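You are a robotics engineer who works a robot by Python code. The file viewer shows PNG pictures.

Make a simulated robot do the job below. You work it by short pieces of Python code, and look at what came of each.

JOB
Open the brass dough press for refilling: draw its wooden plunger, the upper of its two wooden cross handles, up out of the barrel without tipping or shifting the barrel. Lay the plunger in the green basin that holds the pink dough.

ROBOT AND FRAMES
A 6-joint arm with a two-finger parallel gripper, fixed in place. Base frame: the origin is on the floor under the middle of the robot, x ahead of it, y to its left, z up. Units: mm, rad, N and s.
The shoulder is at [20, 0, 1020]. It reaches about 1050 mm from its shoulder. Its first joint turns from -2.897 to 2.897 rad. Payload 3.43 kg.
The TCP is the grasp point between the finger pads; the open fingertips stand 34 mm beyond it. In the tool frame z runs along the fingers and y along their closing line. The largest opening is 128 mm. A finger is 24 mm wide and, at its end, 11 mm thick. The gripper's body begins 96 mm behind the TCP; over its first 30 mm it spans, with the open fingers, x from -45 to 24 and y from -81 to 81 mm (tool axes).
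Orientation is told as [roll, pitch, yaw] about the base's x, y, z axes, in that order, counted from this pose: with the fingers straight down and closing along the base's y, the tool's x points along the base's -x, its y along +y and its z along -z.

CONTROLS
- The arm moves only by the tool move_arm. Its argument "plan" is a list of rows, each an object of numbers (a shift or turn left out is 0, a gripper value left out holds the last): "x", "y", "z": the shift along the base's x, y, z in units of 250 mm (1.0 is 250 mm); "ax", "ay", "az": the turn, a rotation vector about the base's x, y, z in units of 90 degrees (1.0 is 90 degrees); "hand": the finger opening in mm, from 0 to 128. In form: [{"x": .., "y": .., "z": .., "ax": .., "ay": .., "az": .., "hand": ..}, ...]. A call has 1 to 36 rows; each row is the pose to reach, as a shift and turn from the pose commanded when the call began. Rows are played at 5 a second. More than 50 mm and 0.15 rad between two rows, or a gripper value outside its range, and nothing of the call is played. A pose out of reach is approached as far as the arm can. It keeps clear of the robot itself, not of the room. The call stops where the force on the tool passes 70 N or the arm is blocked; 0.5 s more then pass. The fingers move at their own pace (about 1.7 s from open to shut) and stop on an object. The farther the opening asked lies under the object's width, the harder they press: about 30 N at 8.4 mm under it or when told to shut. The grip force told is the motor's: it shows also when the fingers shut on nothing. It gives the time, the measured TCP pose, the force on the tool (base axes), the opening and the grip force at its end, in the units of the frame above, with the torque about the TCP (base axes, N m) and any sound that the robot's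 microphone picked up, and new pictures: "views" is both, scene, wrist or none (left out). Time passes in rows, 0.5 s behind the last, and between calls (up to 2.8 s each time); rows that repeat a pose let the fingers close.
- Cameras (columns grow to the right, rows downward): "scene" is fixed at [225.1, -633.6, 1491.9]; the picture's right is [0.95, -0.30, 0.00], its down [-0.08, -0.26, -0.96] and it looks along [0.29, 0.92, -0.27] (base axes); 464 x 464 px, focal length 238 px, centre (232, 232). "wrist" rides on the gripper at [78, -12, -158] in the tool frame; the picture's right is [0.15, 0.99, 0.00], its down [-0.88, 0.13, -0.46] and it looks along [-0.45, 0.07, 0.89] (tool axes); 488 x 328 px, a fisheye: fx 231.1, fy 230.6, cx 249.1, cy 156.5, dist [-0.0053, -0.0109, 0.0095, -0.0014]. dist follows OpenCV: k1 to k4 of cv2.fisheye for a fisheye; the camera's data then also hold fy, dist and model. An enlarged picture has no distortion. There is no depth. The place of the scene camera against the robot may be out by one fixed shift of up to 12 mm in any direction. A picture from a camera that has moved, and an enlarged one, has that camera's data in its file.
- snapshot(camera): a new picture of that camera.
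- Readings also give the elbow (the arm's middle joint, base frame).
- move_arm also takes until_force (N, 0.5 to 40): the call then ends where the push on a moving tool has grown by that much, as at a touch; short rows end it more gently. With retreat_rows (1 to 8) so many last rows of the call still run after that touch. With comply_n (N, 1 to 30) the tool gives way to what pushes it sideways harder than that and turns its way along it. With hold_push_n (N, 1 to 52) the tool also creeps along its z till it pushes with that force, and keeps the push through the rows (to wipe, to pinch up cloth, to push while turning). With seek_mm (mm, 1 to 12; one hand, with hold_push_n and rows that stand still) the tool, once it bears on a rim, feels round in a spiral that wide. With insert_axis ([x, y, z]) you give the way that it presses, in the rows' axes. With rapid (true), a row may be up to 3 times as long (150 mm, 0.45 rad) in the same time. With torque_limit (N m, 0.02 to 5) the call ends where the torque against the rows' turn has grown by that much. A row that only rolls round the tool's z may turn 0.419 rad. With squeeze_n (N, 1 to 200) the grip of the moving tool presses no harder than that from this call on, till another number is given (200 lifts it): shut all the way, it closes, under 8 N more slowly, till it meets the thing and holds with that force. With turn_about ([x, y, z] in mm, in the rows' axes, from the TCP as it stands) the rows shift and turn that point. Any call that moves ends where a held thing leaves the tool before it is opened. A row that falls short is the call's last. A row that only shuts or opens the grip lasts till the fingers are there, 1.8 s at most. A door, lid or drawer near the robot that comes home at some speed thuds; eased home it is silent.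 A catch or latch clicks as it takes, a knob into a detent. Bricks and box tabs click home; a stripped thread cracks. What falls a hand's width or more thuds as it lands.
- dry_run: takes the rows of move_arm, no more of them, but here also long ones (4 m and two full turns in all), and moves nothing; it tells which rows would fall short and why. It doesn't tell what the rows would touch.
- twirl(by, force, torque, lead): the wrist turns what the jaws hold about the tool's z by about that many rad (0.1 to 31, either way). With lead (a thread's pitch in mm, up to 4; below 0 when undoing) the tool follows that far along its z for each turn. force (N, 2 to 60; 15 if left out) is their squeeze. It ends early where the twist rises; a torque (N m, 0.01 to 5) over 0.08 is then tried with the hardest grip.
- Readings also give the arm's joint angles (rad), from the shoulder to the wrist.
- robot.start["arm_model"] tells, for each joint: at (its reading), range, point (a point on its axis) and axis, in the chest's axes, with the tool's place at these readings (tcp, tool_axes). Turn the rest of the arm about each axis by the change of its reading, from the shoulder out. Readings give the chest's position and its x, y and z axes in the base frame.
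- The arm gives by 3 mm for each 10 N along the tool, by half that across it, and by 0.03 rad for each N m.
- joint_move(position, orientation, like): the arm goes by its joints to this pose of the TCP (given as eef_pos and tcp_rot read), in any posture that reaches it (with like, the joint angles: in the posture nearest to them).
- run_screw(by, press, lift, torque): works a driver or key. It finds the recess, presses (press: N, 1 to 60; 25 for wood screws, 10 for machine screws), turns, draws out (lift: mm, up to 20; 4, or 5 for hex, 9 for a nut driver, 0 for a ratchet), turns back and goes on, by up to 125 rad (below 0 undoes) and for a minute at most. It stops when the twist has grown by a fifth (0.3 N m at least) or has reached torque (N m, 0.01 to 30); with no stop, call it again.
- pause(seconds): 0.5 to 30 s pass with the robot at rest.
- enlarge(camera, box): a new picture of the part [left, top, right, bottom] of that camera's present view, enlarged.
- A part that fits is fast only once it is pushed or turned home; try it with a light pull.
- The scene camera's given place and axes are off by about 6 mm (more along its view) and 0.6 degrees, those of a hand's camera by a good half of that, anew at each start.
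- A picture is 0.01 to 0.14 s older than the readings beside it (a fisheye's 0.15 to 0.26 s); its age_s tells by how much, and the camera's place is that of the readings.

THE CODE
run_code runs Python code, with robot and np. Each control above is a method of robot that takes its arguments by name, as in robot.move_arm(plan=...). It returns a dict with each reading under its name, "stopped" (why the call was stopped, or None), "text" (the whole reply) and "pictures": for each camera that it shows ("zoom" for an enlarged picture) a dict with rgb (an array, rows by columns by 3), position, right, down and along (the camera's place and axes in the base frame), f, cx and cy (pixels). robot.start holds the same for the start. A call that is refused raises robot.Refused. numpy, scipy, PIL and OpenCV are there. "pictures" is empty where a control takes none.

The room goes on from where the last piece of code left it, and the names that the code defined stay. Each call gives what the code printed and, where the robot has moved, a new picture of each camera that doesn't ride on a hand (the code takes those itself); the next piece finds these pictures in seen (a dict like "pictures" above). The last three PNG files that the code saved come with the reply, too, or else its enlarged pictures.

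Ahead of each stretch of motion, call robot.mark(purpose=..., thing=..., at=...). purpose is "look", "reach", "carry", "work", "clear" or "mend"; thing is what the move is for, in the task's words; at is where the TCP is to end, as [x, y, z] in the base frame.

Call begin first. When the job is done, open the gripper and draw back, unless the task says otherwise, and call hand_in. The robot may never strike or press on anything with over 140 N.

Request:
begin()

```text
The code runs in /workdir/runs/start0.
time: 0.0
eef_pos: [537.1, -108.0, 991.9]
tcp_rot: [0.002, 0.001, 0.001]
contact_force: [0.0, 0.1, 0.2]
moment: [0.01, -0.01, -0.01]
finger_gap: 128.1
grip_force: 0.1
joint angles: [0.206, 0.286, 0.0, 1.752, 0.0, 1.101, -0.206]
elbow: [168.4, -31.7, 1390.7]
chest position: [-0.2, 0.3, 1018.9]
chest axes: [[1.0, 0.0, -0.0003], [0.0, 1.0, 0.0], [0.0003, 0.0, 1.0]]
at 0 s; pictures: scene
```

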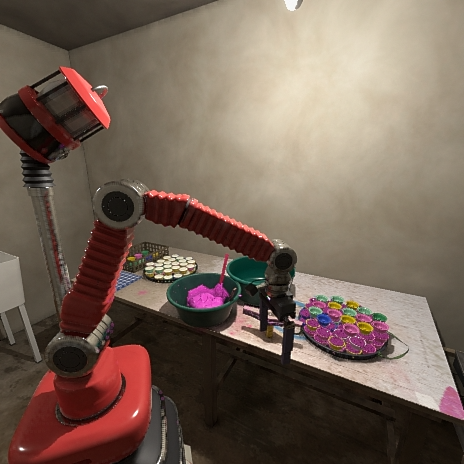

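```python
from PIL import Image
import cv2
print(robot.start.keys())
print(robot.start['arm_model'])
def sv(p,name,s=1):
    im=Image.fromarray(np.asarray(p['rgb']).astype(np.uint8))
    if s!=1: im=im.resize((int(im.width*s),int(im.height*s)),Image.LANCZOS)
    im.save(name)
def info(p):
    print({k:v for k,v in p.items() if k!='rgb'}, p['rgb'].shape)
r=robot.snapshot(camera='wrist'); W0=r['pictures']['wrist']; info(W0); sv(W0,'w0.png',2)
r=robot.enlarge(camera='scene',box=[150,230,330,380]); Z0=r['pictures']['zoom']; info(Z0); sv(Z0,'z0.png')
r=robot.enlarge(camera='scene',box=[230,275,320,365]); Z1=r['pictures']['zoom']; info(Z1); sv(Z1,'z1.png')
S0=robot.start['pictures']['scene']; info(S0)
```

```text
dict_keys(['stopped', 'text', 'time', 'eef_pos', 'tcp_rot', 'contact_force', 'moment', 'finger_gap', 'grip_force', 'joint angles', 'elbow', 'chest position', 'chest axes', 'pictures', 'arm_model'])
{'at': [0.2056, 0.28676, 0.0, 1.75301, 0.0, 1.10183, -0.20577], 'range': [[-2.86234, 2.86234], [-1.46608, 2.05949], [0.0, 0.0], [0.03491, 2.56563], [-2.86234, 2.86234], [-2.00713, 2.00713], [-3.00197, 3.00197]], 'point': [[19.7, 0.0, -173.5], [19.7, 0.0, 1.5], [52.7, -6.9, 116.1], [167.5, -30.9, 372.3], [297.4, -58.0, 350.0], [535.9, -107.7, 226.6], [535.9, -107.7, 156.6]], 'axis': [[0.0003, 0.0, -1.0], [0.2042, 0.9789, 0.0001], [0.0, 0.0, 0.0], [0.2042, 0.9789, 0.0001], [0.8733, -0.1822, -0.4518], [0.2042, 0.9789, 0.0], [0.0003, 0.0, -1.0]], 'slides': [False, False, False, False, False, False, False], 'tcp': [536.0, -107.7, -24.4], 'tool_axes': [[-1.0, -0.0001, -0.0003], [-0.0001, 1.0, 0.0], [0.0003, 0.0, -1.0]]}
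{'position': array([ 460.5, -118.8, 1151.5]), 'right': array([-1.445e-01,  9.895e-01,  2.000e-04]), 'down': array([0.8803, 0.1284, 0.4567]), 'along': array([ 0.4519,  0.0662, -0.8896]), 'f': 231.1, 'cx': 249.1, 'cy': 156.5, 'fy': 230.6, 'dist': array([-0.0053, -0.0109,  0.0095, -0.0014]), 'model': 'fisheye', 'age_s': 0.201} (328, 488, 3)
{'position': array([ 225.1, -633.6, 1491.9]), 'right': array([ 0.9535, -0.3014,  0.    ]), 'down': array([-0.0819, -0.259 , -0.9624]), 'along': array([ 0.2901,  0.9176, -0.2716]), 'f': 614.0, 'cx': 211.4, 'cy': 43.8, 'age_s': 0.068} (464, 464, 3)
{'position': array([ 225.1, -633.6, 1491.9]), 'right': array([ 0.9535, -0.3014,  0.    ]), 'down': array([-0.0819, -0.259 , -0.9624]), 'along': array([ 0.2901,  0.9176, -0.2716]), 'f': 1228.0, 'cx': 10.3, 'cy': -221.7, 'age_s': 0.068} (464, 464, 3)
{'position': array([ 225.1, -633.6, 1491.9]), 'right': array([ 0.9535, -0.3014,  0.    ]), 'down': array([-0.0819, -0.259 , -0.9624]), 'along': array([ 0.2901,  0.9176, -0.2716]), 'f': 238.2, 'cx': 232.0, 'cy': 232.0, 'age_s': 0.068} (464, 464, 3)
at 0 s; pictures: w0.png, z0.png, z1.png
```

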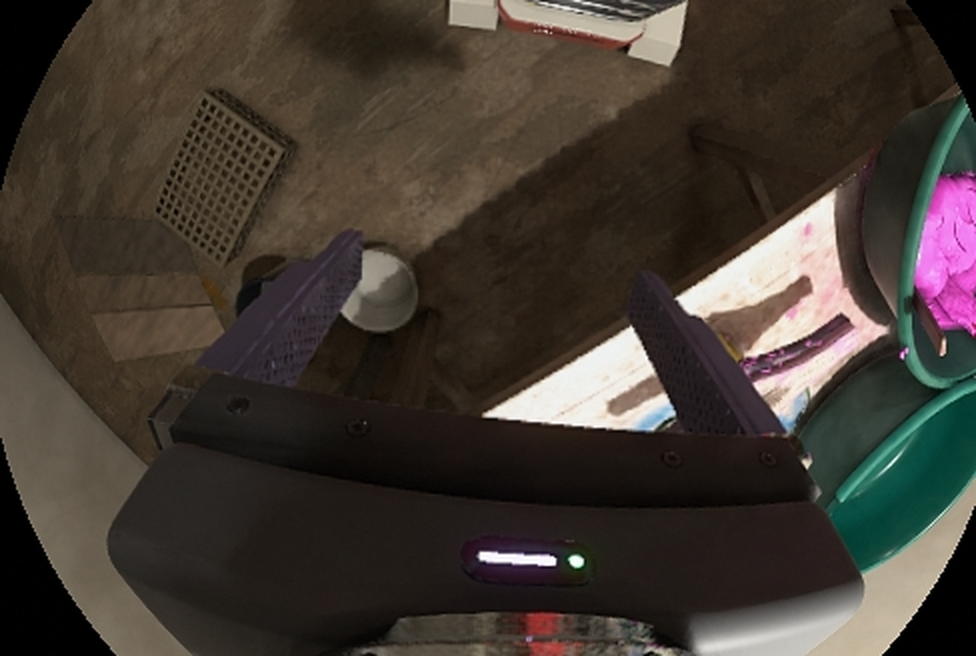

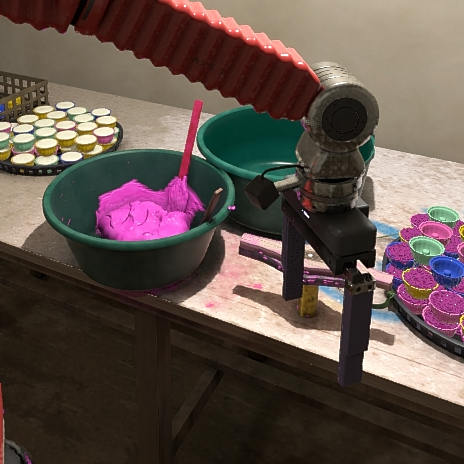

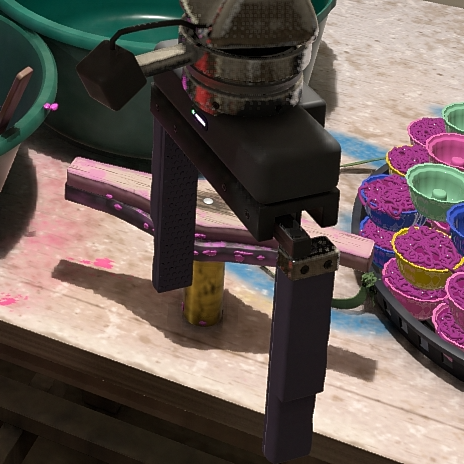

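```python
def ray(p,u,v):
    R=np.array([p['right'],p['down'],p['along']]).T
    if p.get('model')=='fisheye':
        K=np.array([[p['f'],0,p['cx']],[0,p['fy'],p['cy']],[0,0,1.]])
        x=(u-p['cx'])/p['f']; y=(v-p['cy'])/p['fy']
        td=np.hypot(x,y); th=td; k=p['dist']
        for i in range(20):
            th=td/(1+k[0]*th**2+k[1]*th**4+k[2]*th**6+k[3]*th**8)
        d=np.array([np.sin(th)*x/max(td,1e-9),np.sin(th)*y/max(td,1e-9),np.cos(th)])
    else:
        d=np.array([(u-p['cx'])/p['f'],(v-p['cy'])/p['f'],1.])
    d=R@d
    return np.array(p['position'],float),d/np.linalg.norm(d)
def proj(p,X):
    R=np.array([p['right'],p['down'],p['along']])
    c=R@(np.array(X,float)-p['position'])
    if p.get('model')=='fisheye':
        r=np.hypot(c[0],c[1]); th=np.arctan2(r,c[2]); k=p['dist']
        td=th*(1+k[0]*th**2+k[1]*th**4+k[2]*th**6+k[3]*th**8)
        return np.array([p['cx']+p['f']*td*c[0]/r,p['cy']+p['fy']*td*c[1]/r])
    return np.array([p['cx']+p['f']*c[0]/c[2],p['cy']+p['f']*c[1]/c[2]])
def onz(p,u,v,z):
    o,d=ray(p,u,v); return o+d*(z-o[2])/d[2]
def tri(*obs):
    A=np.zeros((3,3));b=np.zeros(3); rs=[]
    for p,u,v in obs:
        o,d=ray(p,u,v); M=np.eye(3)-np.outer(d,d); A+=M;b+=M@o; rs.append((o,M))
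    X=np.linalg.solve(A,b)
    return X.round(1),[round(float(np.linalg.norm(M@(X-o))),1) for o,M in rs]
r=robot.enlarge(camera='wrist',box=[320,110,460,230]); Z2=r['pictures']['zoom']; info(Z2); sv(Z2,'z2.png',2)
r=robot.enlarge(camera='scene',box=[160,245,250,335]); Z3=r['pictures']['zoom']; info(Z3); sv(Z3,'z3.png',2)
sv(Z1,'z1.png',2)
```

```text
{'position': array([ 460.5, -118.8, 1151.5]), 'right': array([-1.445e-01,  9.895e-01,  2.000e-04]), 'down': array([0.8803, 0.1284, 0.4567]), 'along': array([ 0.4519,  0.0662, -0.8896]), 'f': 454.6, 'cx': -144.4, 'cy': 200.7, 'age_s': 0.201} (488, 488, 3)
{'position': array([ 225.1, -633.6, 1491.9]), 'right': array([ 0.9535, -0.3014,  0.    ]), 'down': array([-0.0819, -0.259 , -0.9624]), 'along': array([ 0.2901,  0.9176, -0.2716]), 'f': 1228.0, 'cx': 371.2, 'cy': -67.0, 'age_s': 0.068} (464, 464, 3)
at 0 s; pictures: z2.png, z3.png, z1.png
```

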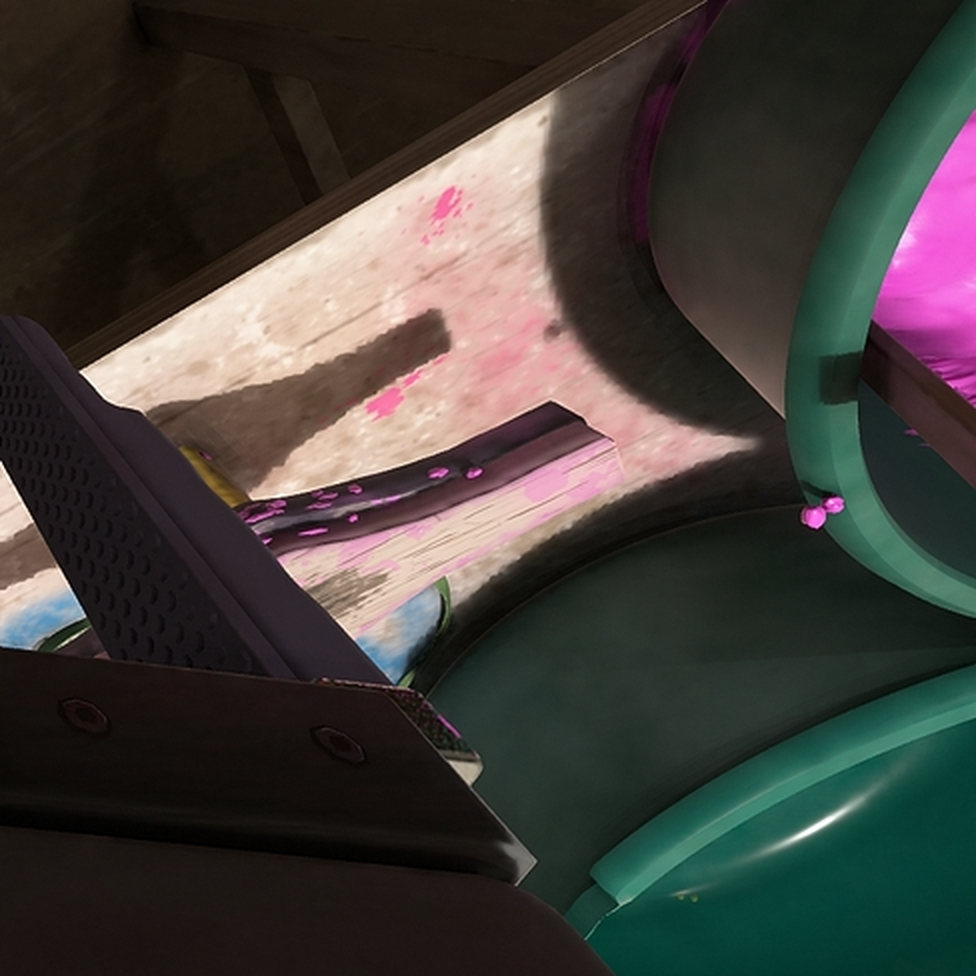

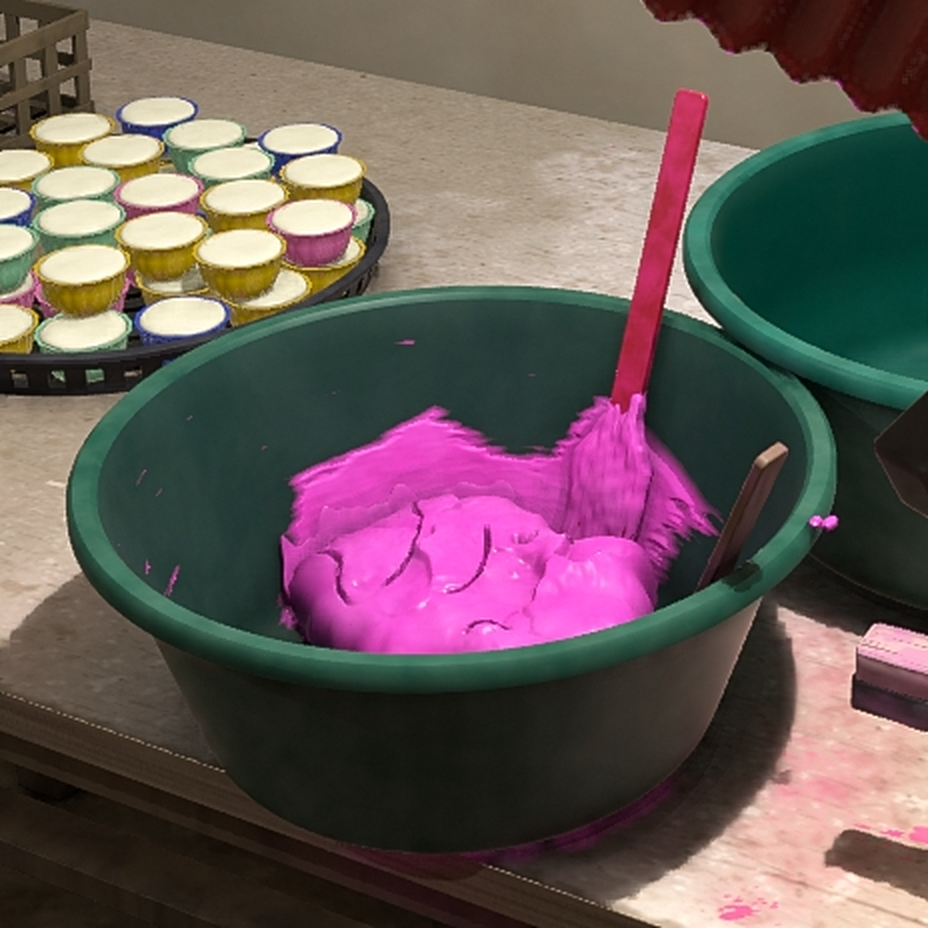

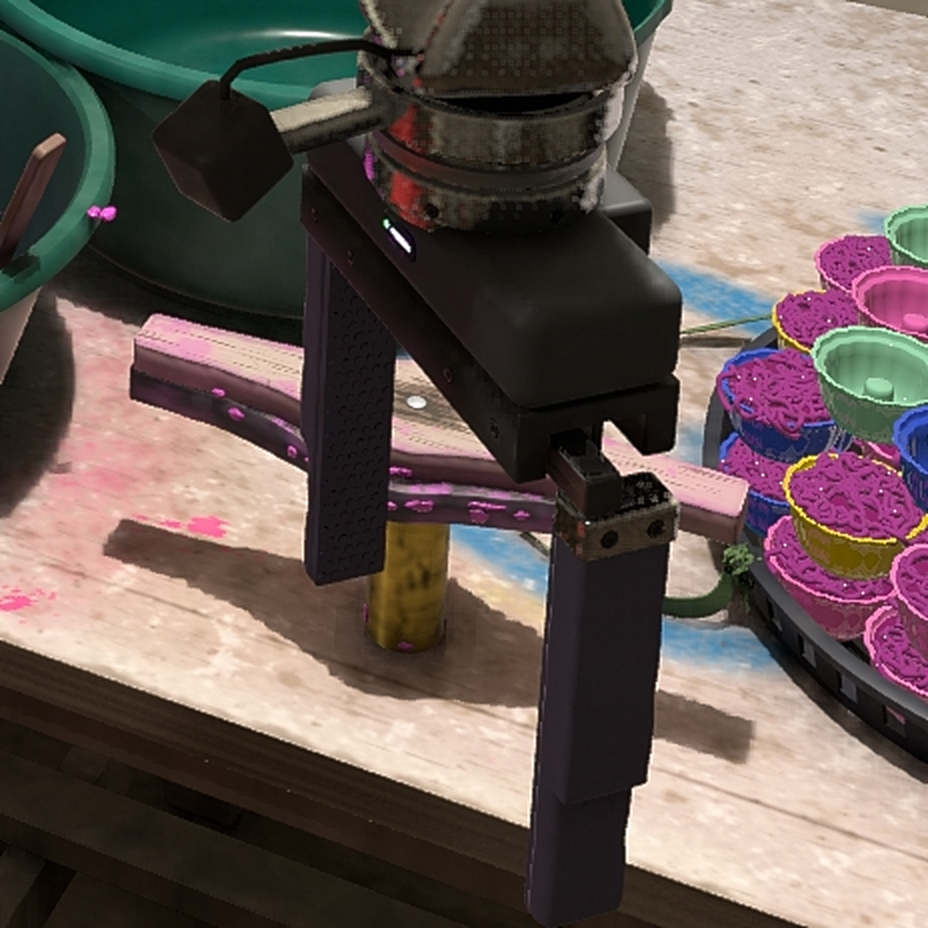

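```python
h=lambda p,u,v:(p,u/2,v/2)
print('blob',tri(h(Z2,813,515),h(Z1,108,213)))
print('blob2',tri(h(Z2,832,505),h(Z1,95,213)))
print('stain',tri(h(Z2,385,402),h(Z1,208,526)))
print('stain2',tri(h(Z2,447,203),h(Z1,14,598)))
print('upper near top',tri(h(Z2,612,445),h(Z1,138,336)))
print('upper far top',tri(h(Z2,625,478),h(Z1,152,315)))
print('lower bottom',tri(h(Z2,551,402),h(Z1,131,398)))
print('shadow',tri(h(Z2,440,308),h(Z1,103,555)), tri(h(Z2,452,350),h(Z1,121,519)))
```

```text
blob (array([657.2, 549.3, 731.4]), [12.0, 12.0])
blob2 (array([654.4, 567.9, 722.2]), [10.9, 10.9])
stain (array([581.4, 190.5, 811.6]), [11.6, 11.6])
stain2 (array([506.8, 225. , 759.4]), [14.0, 14.0])
upper near top (array([556.9, 210.1, 890.1]), [13.5, 13.5])
upper far top (array([560.6, 202.3, 905.2]), [13.8, 13.8])
lower bottom (array([555.4, 213.4, 859.2]), [13.3, 13.3])
shadow (array([553.5, 243.7, 759.5]), [12.3, 12.3]) (array([565.2, 245.4, 775.2]), [14.6, 14.6])
at 0 s; pictures: none, as the robot has not moved
```

```python
from PIL import ImageDraw
def overlay(p,pts,name,s=2,lines=()):
    im=Image.fromarray(np.asarray(p['rgb']).astype(np.uint8)); im=im.resize((im.width*s,im.height*s),Image.LANCZOS)
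    d=ImageDraw.Draw(im)
    for X in pts:
        u,v=proj(p,X)*s; d.ellipse([u-2,v-2,u+2,v+2],fill=(255,255,0))
    for L in lines:
        d.line([tuple(proj(p,X)*s) for X in L],fill=(0,255,255),width=1)
    im.save(name)
T=np.array([537.1,-108,991.9])
pts=[T+[sx*12,sy*w,-34] for sx in(-1,1) for sy in(-1,1) for w in(64,75)]
for X in pts: print(X,(proj(Z1,X)*2).round(),(proj(W0,X)*2).round())
r=robot.enlarge(camera='scene',box=[245,300,315,370]); Z4=r['pictures']['zoom']
overlay(Z4,pts,'a.png'); overlay(W0,pts,'b.png')
```

```text
[ 525.1 -172.   957.9] [571. 942.] [360. 227.]
[ 525.1 -183.   957.9] [592. 974.] [337. 225.]
[525.1 -44.  957.9] [365. 626.] [638. 266.]
[525.1 -33.  957.9] [350. 603.] [659. 269.]
[ 549.1 -172.   957.9] [650. 920.] [358. 276.]
[ 549.1 -183.   957.9] [672. 952.] [336. 273.]
[549.1 -44.  957.9] [434. 610.] [625. 311.]
[549.1 -33.  957.9] [418. 588.] [646. 314.]
at 0 s; pictures: a.png, b.png
```

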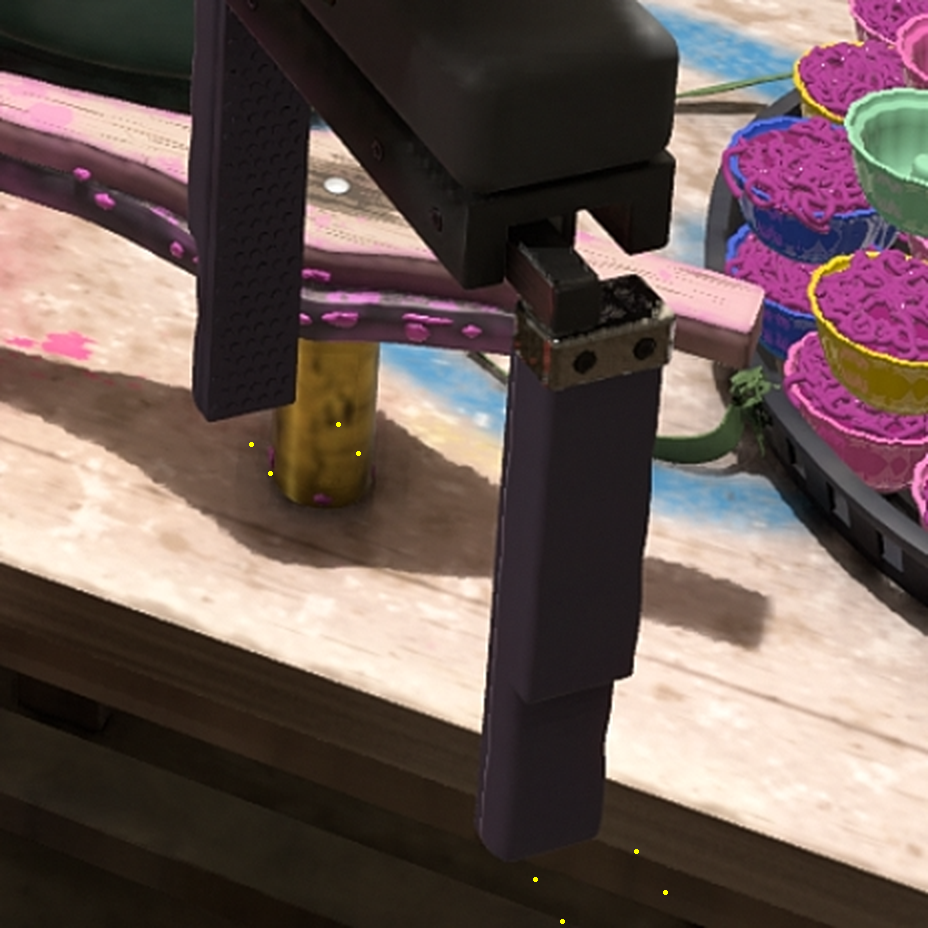

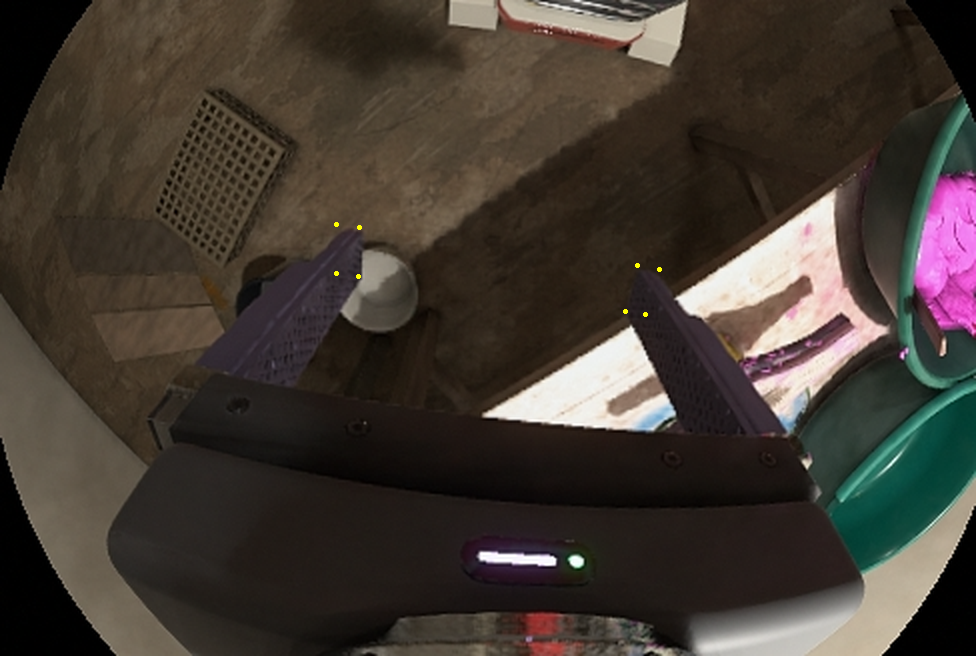

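```python
def corr(p,sh):
    q=dict(p); q['position']=np.array(p['position'])+sh; return q
from scipy.optimize import least_squares
obs=[(T+[-12,64,-34],(209,421)),(T+[12,64,-34],(295,401)),(T+[-12,-75,-34],(503,863)),(T+[12,-75,-34],(601,838))]
def res(sh):
    return np.concatenate([proj(corr(Z4,sh),X)*2-np.array(uv) for X,uv in obs]+[sh*0.2])
s=least_squares(res,np.zeros(3)); SH=s.x; print(SH,s.fun.round(1))
Z1c=corr(Z1,SH); Z3c=corr(Z3,SH)
for n,a,b in [('blob',(813,515),(108,213)),('stain',(385,402),(208,526)),('stain2',(447,203),(14,598)),('un',(612,445),(138,336)),('uf',(625,478),(152,315)),('lb',(551,402),(131,398)),('sh',(440,308),(103,555)),('sh2',(452,350),(121,519))]:
    print(n,tri(h(Z2,*a),h(Z1c,*b)))
```

```text
[ 17.22866784   1.29861117 -20.49426003] [ 1.4 -0.7  6.  -0.8 -6.8  2.6  0.7 -1.3  3.4  0.3 -4.1]
blob (array([618.3, 407. , 812.6]), [2.3, 2.3])
stain (array([612. , 242.7, 750.9]), [4.3, 4.3])
stain2 (array([516.7, 232.6, 741.2]), [4.2, 4.2])
un (array([584. , 263.2, 839.5]), [3.9, 3.9])
uf (array([599.2, 284. , 834.4]), [4.4, 4.4])
lb (array([579.1, 257.7, 812.7]), [3.9, 3.9])
sh (array([569.9, 268.7, 725.1]), [3.1, 3.1])
sh2 (array([586.9, 283.8, 729.1]), [5.8, 5.8])
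at 0 s; pictures: none, as the robot has not moved
```

```python
for zt in (735,750,765):
    B=onz(Z1c,405/2,632/2,zt); print('base',B.round())
    o,d=ray(Z1c,416/2,402/2); t=np.dot(B[:2]-o[:2],d[:2])/np.dot(d[:2],d[:2]); top=o+t*d; print('screw',top.round())
    L=onz(Z1c,145/2,325/2,top[2]); Rr=onz(Z1c,745/2,497/2,top[2]); print(L.round(),Rr.round(),np.linalg.norm(L-Rr),np.degrees(np.arctan2(*(L-Rr)[[1,0]])))
    print('edge',onz(Z1c,0,641/2,zt).round(),onz(Z1c,840/2,927/2,zt).round())
rim=[(68,500),(110,415),(250,322),(450,286),(650,303),(780,370),(835,470),(800,548),(650,628),(400,662),(200,630),(100,565)]
for zr in (850,870,890):
    P=np.array([onz(Z3c,u/2,v/2,zr) for u,v in rim])
    s=least_squares(lambda c:np.hypot(P[:,0]-c[0],P[:,1]-c[1])-c[2],[450,400,150]); print(zr,s.x.round(),s.fun.round())
```

```text
base [671. 172. 735.]
screw [671. 172. 849.]
[582. 260. 849.] [767.  76. 849.] 260.2570283486616 135.29774358848977
edge [502. 220. 735.] [755. -20. 735.]
base [662. 156. 750.]
screw [662. 156. 862.]
[575. 241. 862.] [756.  62. 862.] 254.9557994019945 135.29774358848977
edge [497. 202. 750.] [744. -32. 750.]
base [654. 139. 765.]
screw [653. 139. 875.]
[568. 223. 875.] [746.  48. 875.] 249.6545704553276 135.29774358848974
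edge [492. 185. 765.] [734. -45. 765.]
850 [442. 476. 190.] [ 2. -2.  4. -0. -1. -5.  2.  6.  1. -3. -1. -1.]
870 [436. 441. 184.] [ 2. -2.  4. -0. -1. -5.  1.  5.  1. -3. -1. -1.]
890 [429. 405. 177.] [ 2. -2.  4. -0. -1. -5.  1.  5.  1. -3. -1. -1.]
at 0 s; pictures: none, as the robot has not moved
```

```python
from scipy.spatial.transform import Rotation as Rot, Slerp
def RR(rpy): return Rot.from_euler('xyz',rpy)
cmd={'p':np.array([537.1,-108.,991.9]),'R':RR([0.002,0.001,0.001])}
def mkrows(poses,hands=None):
    rows=[]
    for i,(p,R) in enumerate(poses):
        d=(np.array(p)-cmd['p'])/250; rv=(R*cmd['R'].inv()).as_rotvec()/(np.pi/2)
        row=dict(x=float(d[0]),y=float(d[1]),z=float(d[2]),ax=float(rv[0]),ay=float(rv[1]),az=float(rv[2]))
        if hands is not None and hands[i] is not None: row['hand']=float(hands[i])
        rows.append(row)
    return rows
def ease(n): 
    t=np.arange(1,n+1)/n; return 0.5-0.5*np.cos(np.pi*t)
def line(p,R,n):
    sl=Slerp([0,1],Rot.concatenate([cmd['R'],R]))
    return [(cmd['p']+(np.array(p,float)-cmd['p'])*s,sl(min(s,1))) for s in ease(n)]
def show(r):
    print({k:r[k] for k in ('stopped','time','eef_pos','tcp_rot','contact_force','moment','finger_gap','grip_force','joint angles') if k in r})
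    extra=[l for l in r['text'].split('\n') if not l.startswith(('time','eef','tcp','contact','moment','finger','grip','joint','elbow','chest'))]
    print(extra)
def go(poses,hands=None,**kw):
    r=robot.move_arm(plan=mkrows(poses,hands),**kw)
    if r['stopped'] is None:
        cmd['p']=np.array(poses[-1][0],float); cmd['R']=poses[-1][1]
    else:
        cmd['p']=np.array(r['eef_pos'],float); cmd['R']=RR(r['tcp_rot'])
    show(r); return r
P=line([628,118,975],RR([0,0,-np.pi/4]),11)
print(robot.dry_run(plan=mkrows(P))['text'])
robot.mark(purpose='reach',thing='wooden plunger',at=[628,118,975])
r=go(P)
W1=robot.snapshot(camera='wrist')['pictures']['wrist']; sv(W1,'w1.png',2)
```

```text
every row is in reach
{'stopped': None, 'time': 3.2, 'eef_pos': [628.4, 118.5, 978.2], 'tcp_rot': [-0.005, -0.001, -0.786], 'contact_force': [0.7, 0.1, 1.0], 'moment': [0.01, -0.01, 0.0], 'finger_gap': 128.1, 'grip_force': 0.0, 'joint angles': [-0.194, 0.522, 0.0, 1.436, -0.003, 1.185, 0.979]}
[]
at 3 s; pictures: scene, w1.png
```

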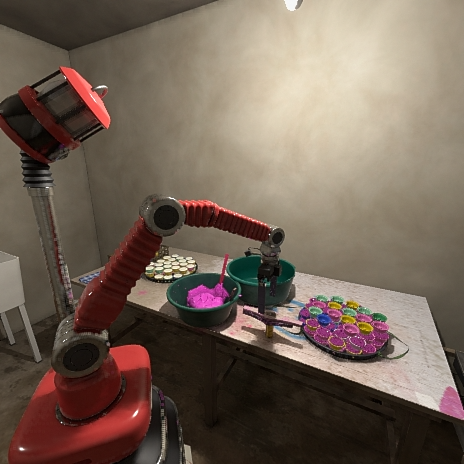

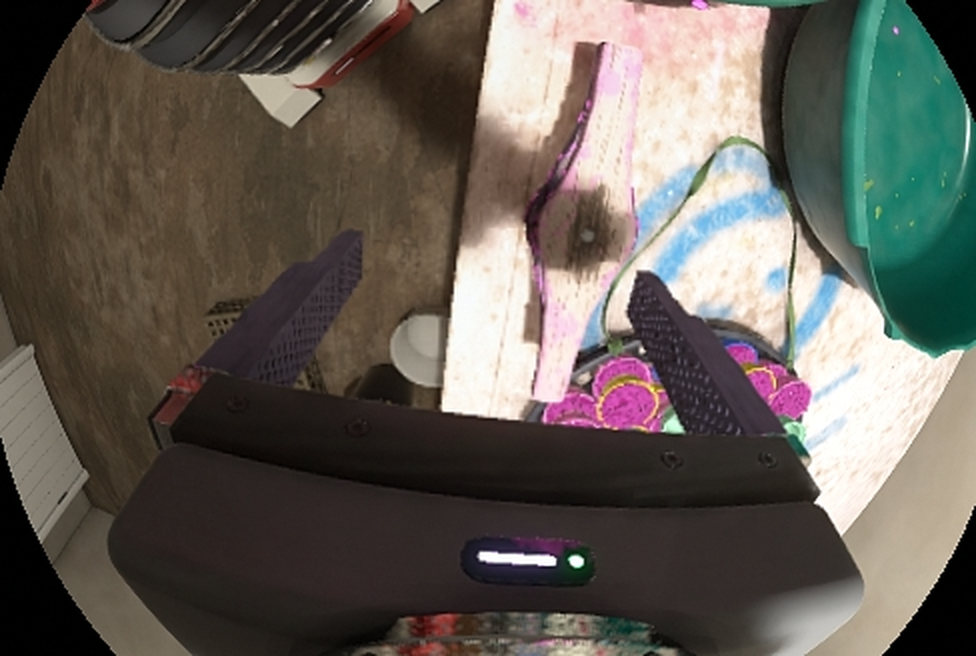

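```python
r=robot.enlarge(camera='wrist',box=[205,10,395,210]); Z5=r['pictures']['zoom']; info(Z5); sv(Z5,'z5.png',2)
r=robot.enlarge(camera='scene',box=[235,280,310,355]); Z6=r['pictures']['zoom']; info(Z6); sv(Z6,'z6.png',2)
r=robot.enlarge(camera='wrist',box=[250,15,340,140]); Z7=r['pictures']['zoom']; info(Z7); sv(Z7,'z7.png',2)
info(W1)
```

```text
{'position': array([ 567.1,  164.9, 1137. ]), 'right': array([ 0.5963,  0.8028, -0.0036]), 'down': array([ 0.7152, -0.5292,  0.4566]), 'along': array([ 0.3647, -0.2748, -0.8896]), 'f': 416.0, 'cx': 105.3, 'cy': 373.0, 'age_s': 0.211} (488, 488, 3)
{'position': array([ 225.1, -633.6, 1491.9]), 'right': array([ 0.9535, -0.3014,  0.    ]), 'down': array([-0.0819, -0.259 , -0.9624]), 'along': array([ 0.2901,  0.9176, -0.2716]), 'f': 1473.6, 'cx': -18.6, 'cy': -297.0, 'age_s': 0.112} (464, 464, 3)
{'position': array([ 567.1,  164.9, 1137. ]), 'right': array([ 0.5963,  0.8028, -0.0036]), 'down': array([ 0.7152, -0.5292,  0.4566]), 'along': array([ 0.3647, -0.2748, -0.8896]), 'f': 712.3, 'cx': 69.6, 'cy': 538.9, 'age_s': 0.211} (488, 488, 3)
{'position': array([ 567.1,  164.9, 1137. ]), 'right': array([ 0.5963,  0.8028, -0.0036]), 'down': array([ 0.7152, -0.5292,  0.4566]), 'along': array([ 0.3647, -0.2748, -0.8896]), 'f': 231.1, 'cx': 249.1, 'cy': 156.5, 'fy': 230.6, 'dist': array([-0.0053, -0.0109,  0.0095, -0.0014]), 'model': 'fisheye', 'age_s': 0.211} (328, 488, 3)
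at 3 s; pictures: z5.png, z6.png, z7.png
```

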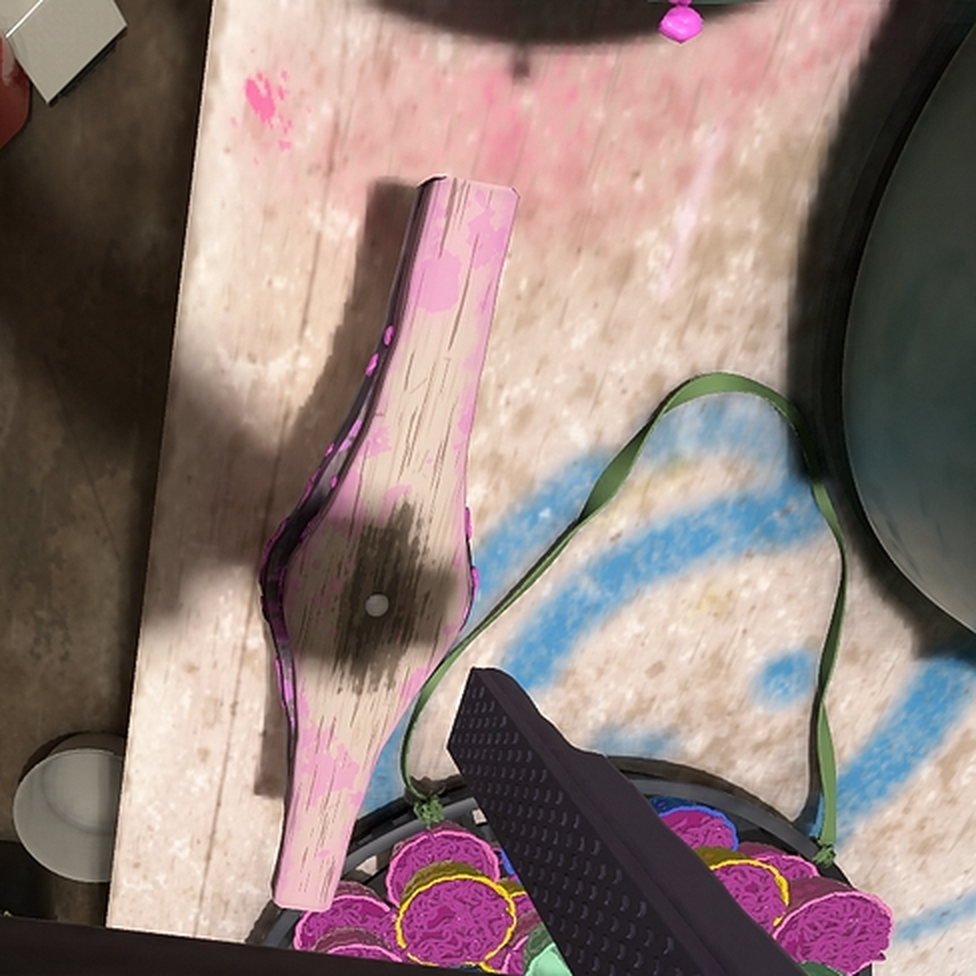

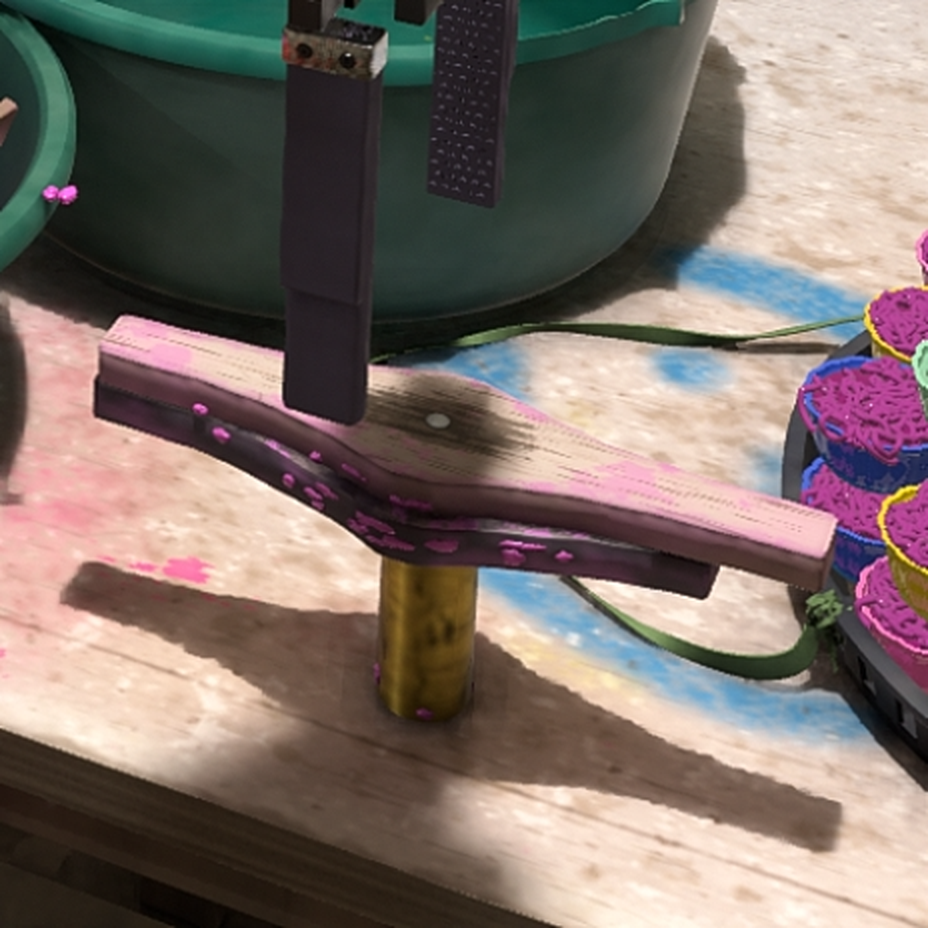

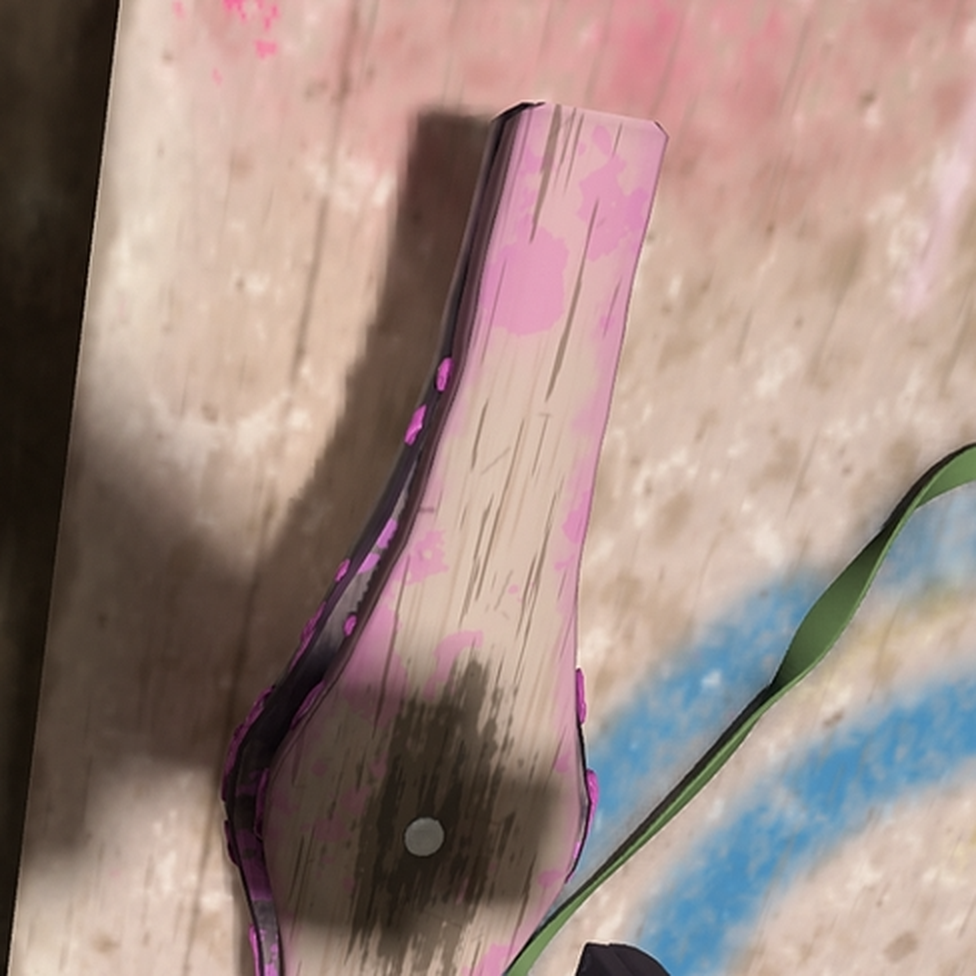

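```python
def adj(p,sh,rv,local):
    q=dict(p); R=np.array([p['right'],p['down'],p['along']]).T
    if local:
        R2=R@Rot.from_rotvec(rv).as_matrix(); q['position']=np.array(p['position'])+R@sh
    else:
        R2=Rot.from_rotvec(rv).as_matrix()@R; q['position']=np.array(p['position'])+sh
    q['right'],q['down'],q['along']=R2.T; return q
def iswrist(p): return abs(p['position'][2]-1491.9)>1
feat={
 'stain2':[(Z2,447,203),(Z5,260,97),(Z1,14,598)],
 'stain':[(Z2,385,402),(Z1,208,526),(Z6,187,570)],
 'blob':[(Z2,813,515),(Z5,681,23),(Z6,68,195)],
 'crumb1':[(Z2,474,472),(Z7,443,375),(Z6,200,409)],
 'crumb2':[(Z2,437,474),(Z7,415,424),(Z6,220,433)],
 'patch':[(Z2,547,488),(Z7,527,280),(Z6,170,355)],
 'screw':[(Z7,424,836),(Z6,438,421)],
 'knot':[(Z5,430,808),(Z6,824,606)],
}
T1=np.array([628.4,118.5,978.2]); R1=RR([-0.005,-0.001,-0.786])
known=[(Z4,X,uv) for X,uv in obs]
known+=[(Z6,T1+R1.apply([-12,64,-34]),(427,193)),(Z6,T1+R1.apply([12,64,-34]),(496,208)),(Z6,T1+R1.apply([-12,-75,-34]),(281,409)),(Z6,T1+R1.apply([12,-75,-34]),(356,426))]
known+=[(Z5,T1+R1.apply([-12,64,-34]),(471,667)),(Z5,T1+R1.apply([12,64,-34]),(446,752))]
def C(p,x=None):
    x=XC if x is None else x
    return adj(p,x[6:9],x[9:12],True) if iswrist(p) else adj(p,x[0:3],x[3:6],False)
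def solve():
    global XC,FP
    names=list(feat)
    X0=np.concatenate([np.zeros(12)]+[tri(*[h(corr(p,SH) if not iswrist(p) else p,u,v) for p,u,v in feat[n]])[0] for n in names])
    def res(x):
        out=[x[0:3]/10,x[3:6]/0.008,x[6:9]/2.5,x[9:12]/0.005]
        for i,n in enumerate(names):
            X=x[12+3*i:15+3*i]
            for p,u,v in feat[n]:
                q=C(p,x); dist=np.linalg.norm(X-q['position'])
                out.append((proj(q,X)-np.array([u,v])/2)*dist/p['f']/0.8)
        for p,X,uv in known:
            q=C(p,x); dist=np.linalg.norm(X-q['position'])
            out.append((proj(q,X)-np.array(uv)/2)*dist/p['f']/1.3)
        return np.concatenate(out)
    s=least_squares(res,X0,x_scale='jac'); XC=s.x[:12]
    FP={n:s.x[12+3*i:15+3*i] for i,n in enumerate(names)}
    print(XC.round(4)); print(s.fun.round(1))
    for n in names: print(n,FP[n].round(1))
solve()
```

```text
[ 5.23620e+00 -1.53990e+00 -1.18357e+01 -3.70000e-03 -5.20000e-03
 -9.50000e-03 -1.39310e+00 -1.69740e+00 -4.63700e+00  1.90000e-03
  5.20000e-03 -2.80000e-03]
[ 0.5 -0.2 -1.2 -0.5 -0.7 -1.2 -0.6 -0.7 -1.9  0.4  1.  -0.6  0.3  0.6
 -0.3 -0.6  0.5  0.7 -0.3  0.4 -0.5  0.2 -0.2 -0.2  0.2  0.1  0.   0.1
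 -0.1  0.5 -0.2  0.4 -0.2 -0.7  0.1  0.   0.5 -0.4 -0.1 -0.   0.9  0.3
  0.1 -1.5  0.4  0.8  0.5 -1.  -0.1 -0.1  0.1 -0.1  0.3  0.6 -0.5  0.3
  0.3  0.9  0.9  0.9 -1.1  0.4 -0.1 -0.3 -0.3 -0.8 -0.7 -0.2 -0.2 -1.5
 -0.2 -0.3 -0.5  0.3 -0.8 -0. ]
stain2 [513.4 225.4 749.9]
stain [613.4 248.7 746.9]
blob [578.6 292.  888.8]
crumb1 [599.5 208.8 846.6]
crumb2 [604.7 200.9 840.6]
patch [594.7 226.  859.6]
screw [668.7 160.4 859.3]
knot [808.7 124.8 776.4]
at 3 s; pictures: none, as the robot has not moved
```

```python
Z5c,Z6c,Z7c,Z3c=C(Z5),C(Z6),C(Z7),C(Z3)
ctr=FP['screw']; zt=859.5
e1=onz(Z5c,470/2,182/2,zt); e2=onz(Z5c,303/2,908/2,zt)
u_=(e1-e2)/np.linalg.norm(e1-e2); n_=np.array([u_[1],-u_[0],0])
print(e1,e2,np.linalg.norm(e1-e2),np.degrees(np.arctan2(u_[1],u_[0])),n_)
loc=lambda X:np.array([(X-ctr)@u_,(X-ctr)@n_,X[2]]).round(1)
print('ends',loc(e1),loc(e2))
for uv,z in [((268,815),855),((583,820),855),((222,795),835),((589,820),838),((492,125),855),((668,140),855),((440,450),855),((604,450),855)]:
    print(uv,loc(onz(Z7c,uv[0]/2,uv[1]/2,z)))
def onn(p,u,v,off):
    o,d=ray(p,u/2,v/2); t=(off-(o-ctr)@n_)/(d@n_); return loc(o+t*d)
print('left end, near face')
for uv in [(103,340),(100,351),(99,378),(95,383),(94,414)]: print(uv,onn(Z6c,*uv,-15))
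print('right end, near face')
for uv in [(825,553),(822,560),(820,589),(713,567),(707,597)]: print(uv,onn(Z6c,*uv,-15))
print('middle, near face')
for uv in [(405,478),(404,486),(403,516)]: print(uv,onn(Z6c,*uv,-35))
for uv in [(401,527),(400,560)]: print(uv,onn(Z6c,*uv,-40))
print('barrel')
for uv in [(381,600),(477,600),(378,690),(473,690),(425,700)]: print(uv,onn(Z6c,*uv,0))
print(loc(onz(Z6c,423/2,721/2,749)))
for zr in (880,890,900):
    P=np.array([onz(Z3c,u/2,v/2,zr) for u,v in rim])
    s=least_squares(lambda c:np.hypot(P[:,0]-c[0],P[:,1]-c[1])-c[2],[450,400,150]); print(zr,s.x.round(),s.fun.round(), np.hypot(*(FP['blob'][:2]-s.x[:2])))
```

```text
[578.51672371 245.39918295 859.5       ] [763.65910176  66.89294685 859.5       ] 257.1812133030491 136.04546177935404 [0.69408739 0.71989076 0.        ]
ends [123.9  -1.4 859.5] [-133.3   -1.4  859.5]
(268, 815) [ -1.2 -31.6 855. ]
(583, 820) [  6.4  32.8 855. ]
(222, 795) [ -3.8 -39.7 835. ]
(589, 820) [  2.2  40.2 838. ]
(492, 125) [120.8 -15.  855. ]
(668, 140) [122.7  14.9 855. ]
(440, 450) [ 70.8 -12.3 855. ]
(604, 450) [ 74.8  17.6 855. ]
left end, near face
(103, 340) [120.8 -15.  864.9]
(100, 351) [121.9 -15.  860. ]
(99, 378) [122.1 -15.  848.8]
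(95, 383) [123.6 -15.  846.2]
(94, 414) [123.7 -15.  833.2]
right end, near face
(825, 553) [-134.6  -15.   860.8]
(822, 560) [-133.9  -15.   857.9]
(820, 589) [-134.2  -15.   846.9]
(713, 567) [-99.7 -15.  843.6]
(707, 597) [-98.6 -15.  831.5]
middle, near face
(405, 478) [ 8.000e-01 -3.500e+01  8.585e+02]
(404, 486) [  1.  -35.  855.3]
(403, 516) [ 8.000e-01 -3.500e+01  8.436e+02]
(401, 527) [-1.000e-01 -4.000e+01  8.428e+02]
(400, 560) [-4.000e-01 -4.000e+01  8.299e+02]
barrel
(381, 600) [ 17.1  -0.  779.9]
(477, 600) [-17.7  -0.  791.9]
(378, 690) [ 16.4  -0.  741.8]
(473, 690) [-18.3  -0.  754.5]
(425, 700) [ -1.1   0.  744. ]
[ -5.3 -16.6 749. ]
880 [436. 426. 182.] [ 2. -2.  3. -1. -0. -4.  2.  5. -0. -3. -0.  0.] 196.0811448297794
890 [432. 408. 179.] [ 2. -2.  3. -1. -0. -4.  2.  5. -0. -3. -0.  0.] 187.10137739963648
900 [429. 391. 176.] [ 2. -2.  3. -1. -0. -4.  1.  4. -0. -3. -0.  0.] 179.48526324387933
at 3 s; pictures: none, as the robot has not moved
```

```python
r=robot.snapshot(camera='scene'); print(r['text'])
cmd['p']=np.array([628.4,118.5,978.2]); cmd['R']=RR([-0.005,-0.001,-0.786])
yaw=np.radians(-44)
tgt=np.array([668.7,160.4,903])
P=line(tgt,RR([0,0,yaw]),7)
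robot.mark(purpose='reach',thing='wooden plunger',at=[668.7,160.4,881.5])
r=go(P,hands=[90]*7)
rr=robot.snapshot(camera='wrist'); W2=rr['pictures']['wrist']; sv(W2,'w2.png',2); print(rr['text'])
r=robot.enlarge(camera='wrist',box=[180,60,320,200]); Z8=r['pictures']['zoom']; info(Z8); sv(Z8,'z8.png',2)
r=robot.enlarge(camera='scene',box=[245,295,295,345]); Z9=r['pictures']['zoom']; info(Z9); sv(Z9,'z9.png',2)
```

```text
taken
{'stopped': None, 'time': 5.0, 'eef_pos': [667.3, 160.0, 900.6], 'tcp_rot': [-0.001, -0.002, -0.766], 'contact_force': [0.1, 0.5, -0.5], 'moment': [-0.02, -0.02, -0.01], 'finger_gap': 90.0, 'grip_force': 0.0, 'joint angles': [-0.243, 0.703, 0.0, 1.33, -0.002, 1.107, 1.011]}
[]
taken
{'position': array([ 603.1,  205.6, 1061.1]), 'right': array([5.829e-01, 8.125e-01, 1.000e-04]), 'down': array([ 0.7228, -0.5185,  0.4569]), 'along': array([ 0.3714, -0.2664, -0.8894]), 'f': 731.0, 'cx': 240.3, 'cy': 340.3, 'age_s': 0.218} (488, 488, 3)
{'position': array([ 225.1, -633.6, 1491.9]), 'right': array([ 0.9535, -0.3014,  0.    ]), 'down': array([-0.0819, -0.259 , -0.9624]), 'along': array([ 0.2901,  0.9176, -0.2716]), 'f': 2210.4, 'cx': -120.6, 'cy': -584.6, 'age_s': 0.086} (464, 464, 3)
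at 5 s; pictures: scene, w2.png, z8.png, z9.png
```

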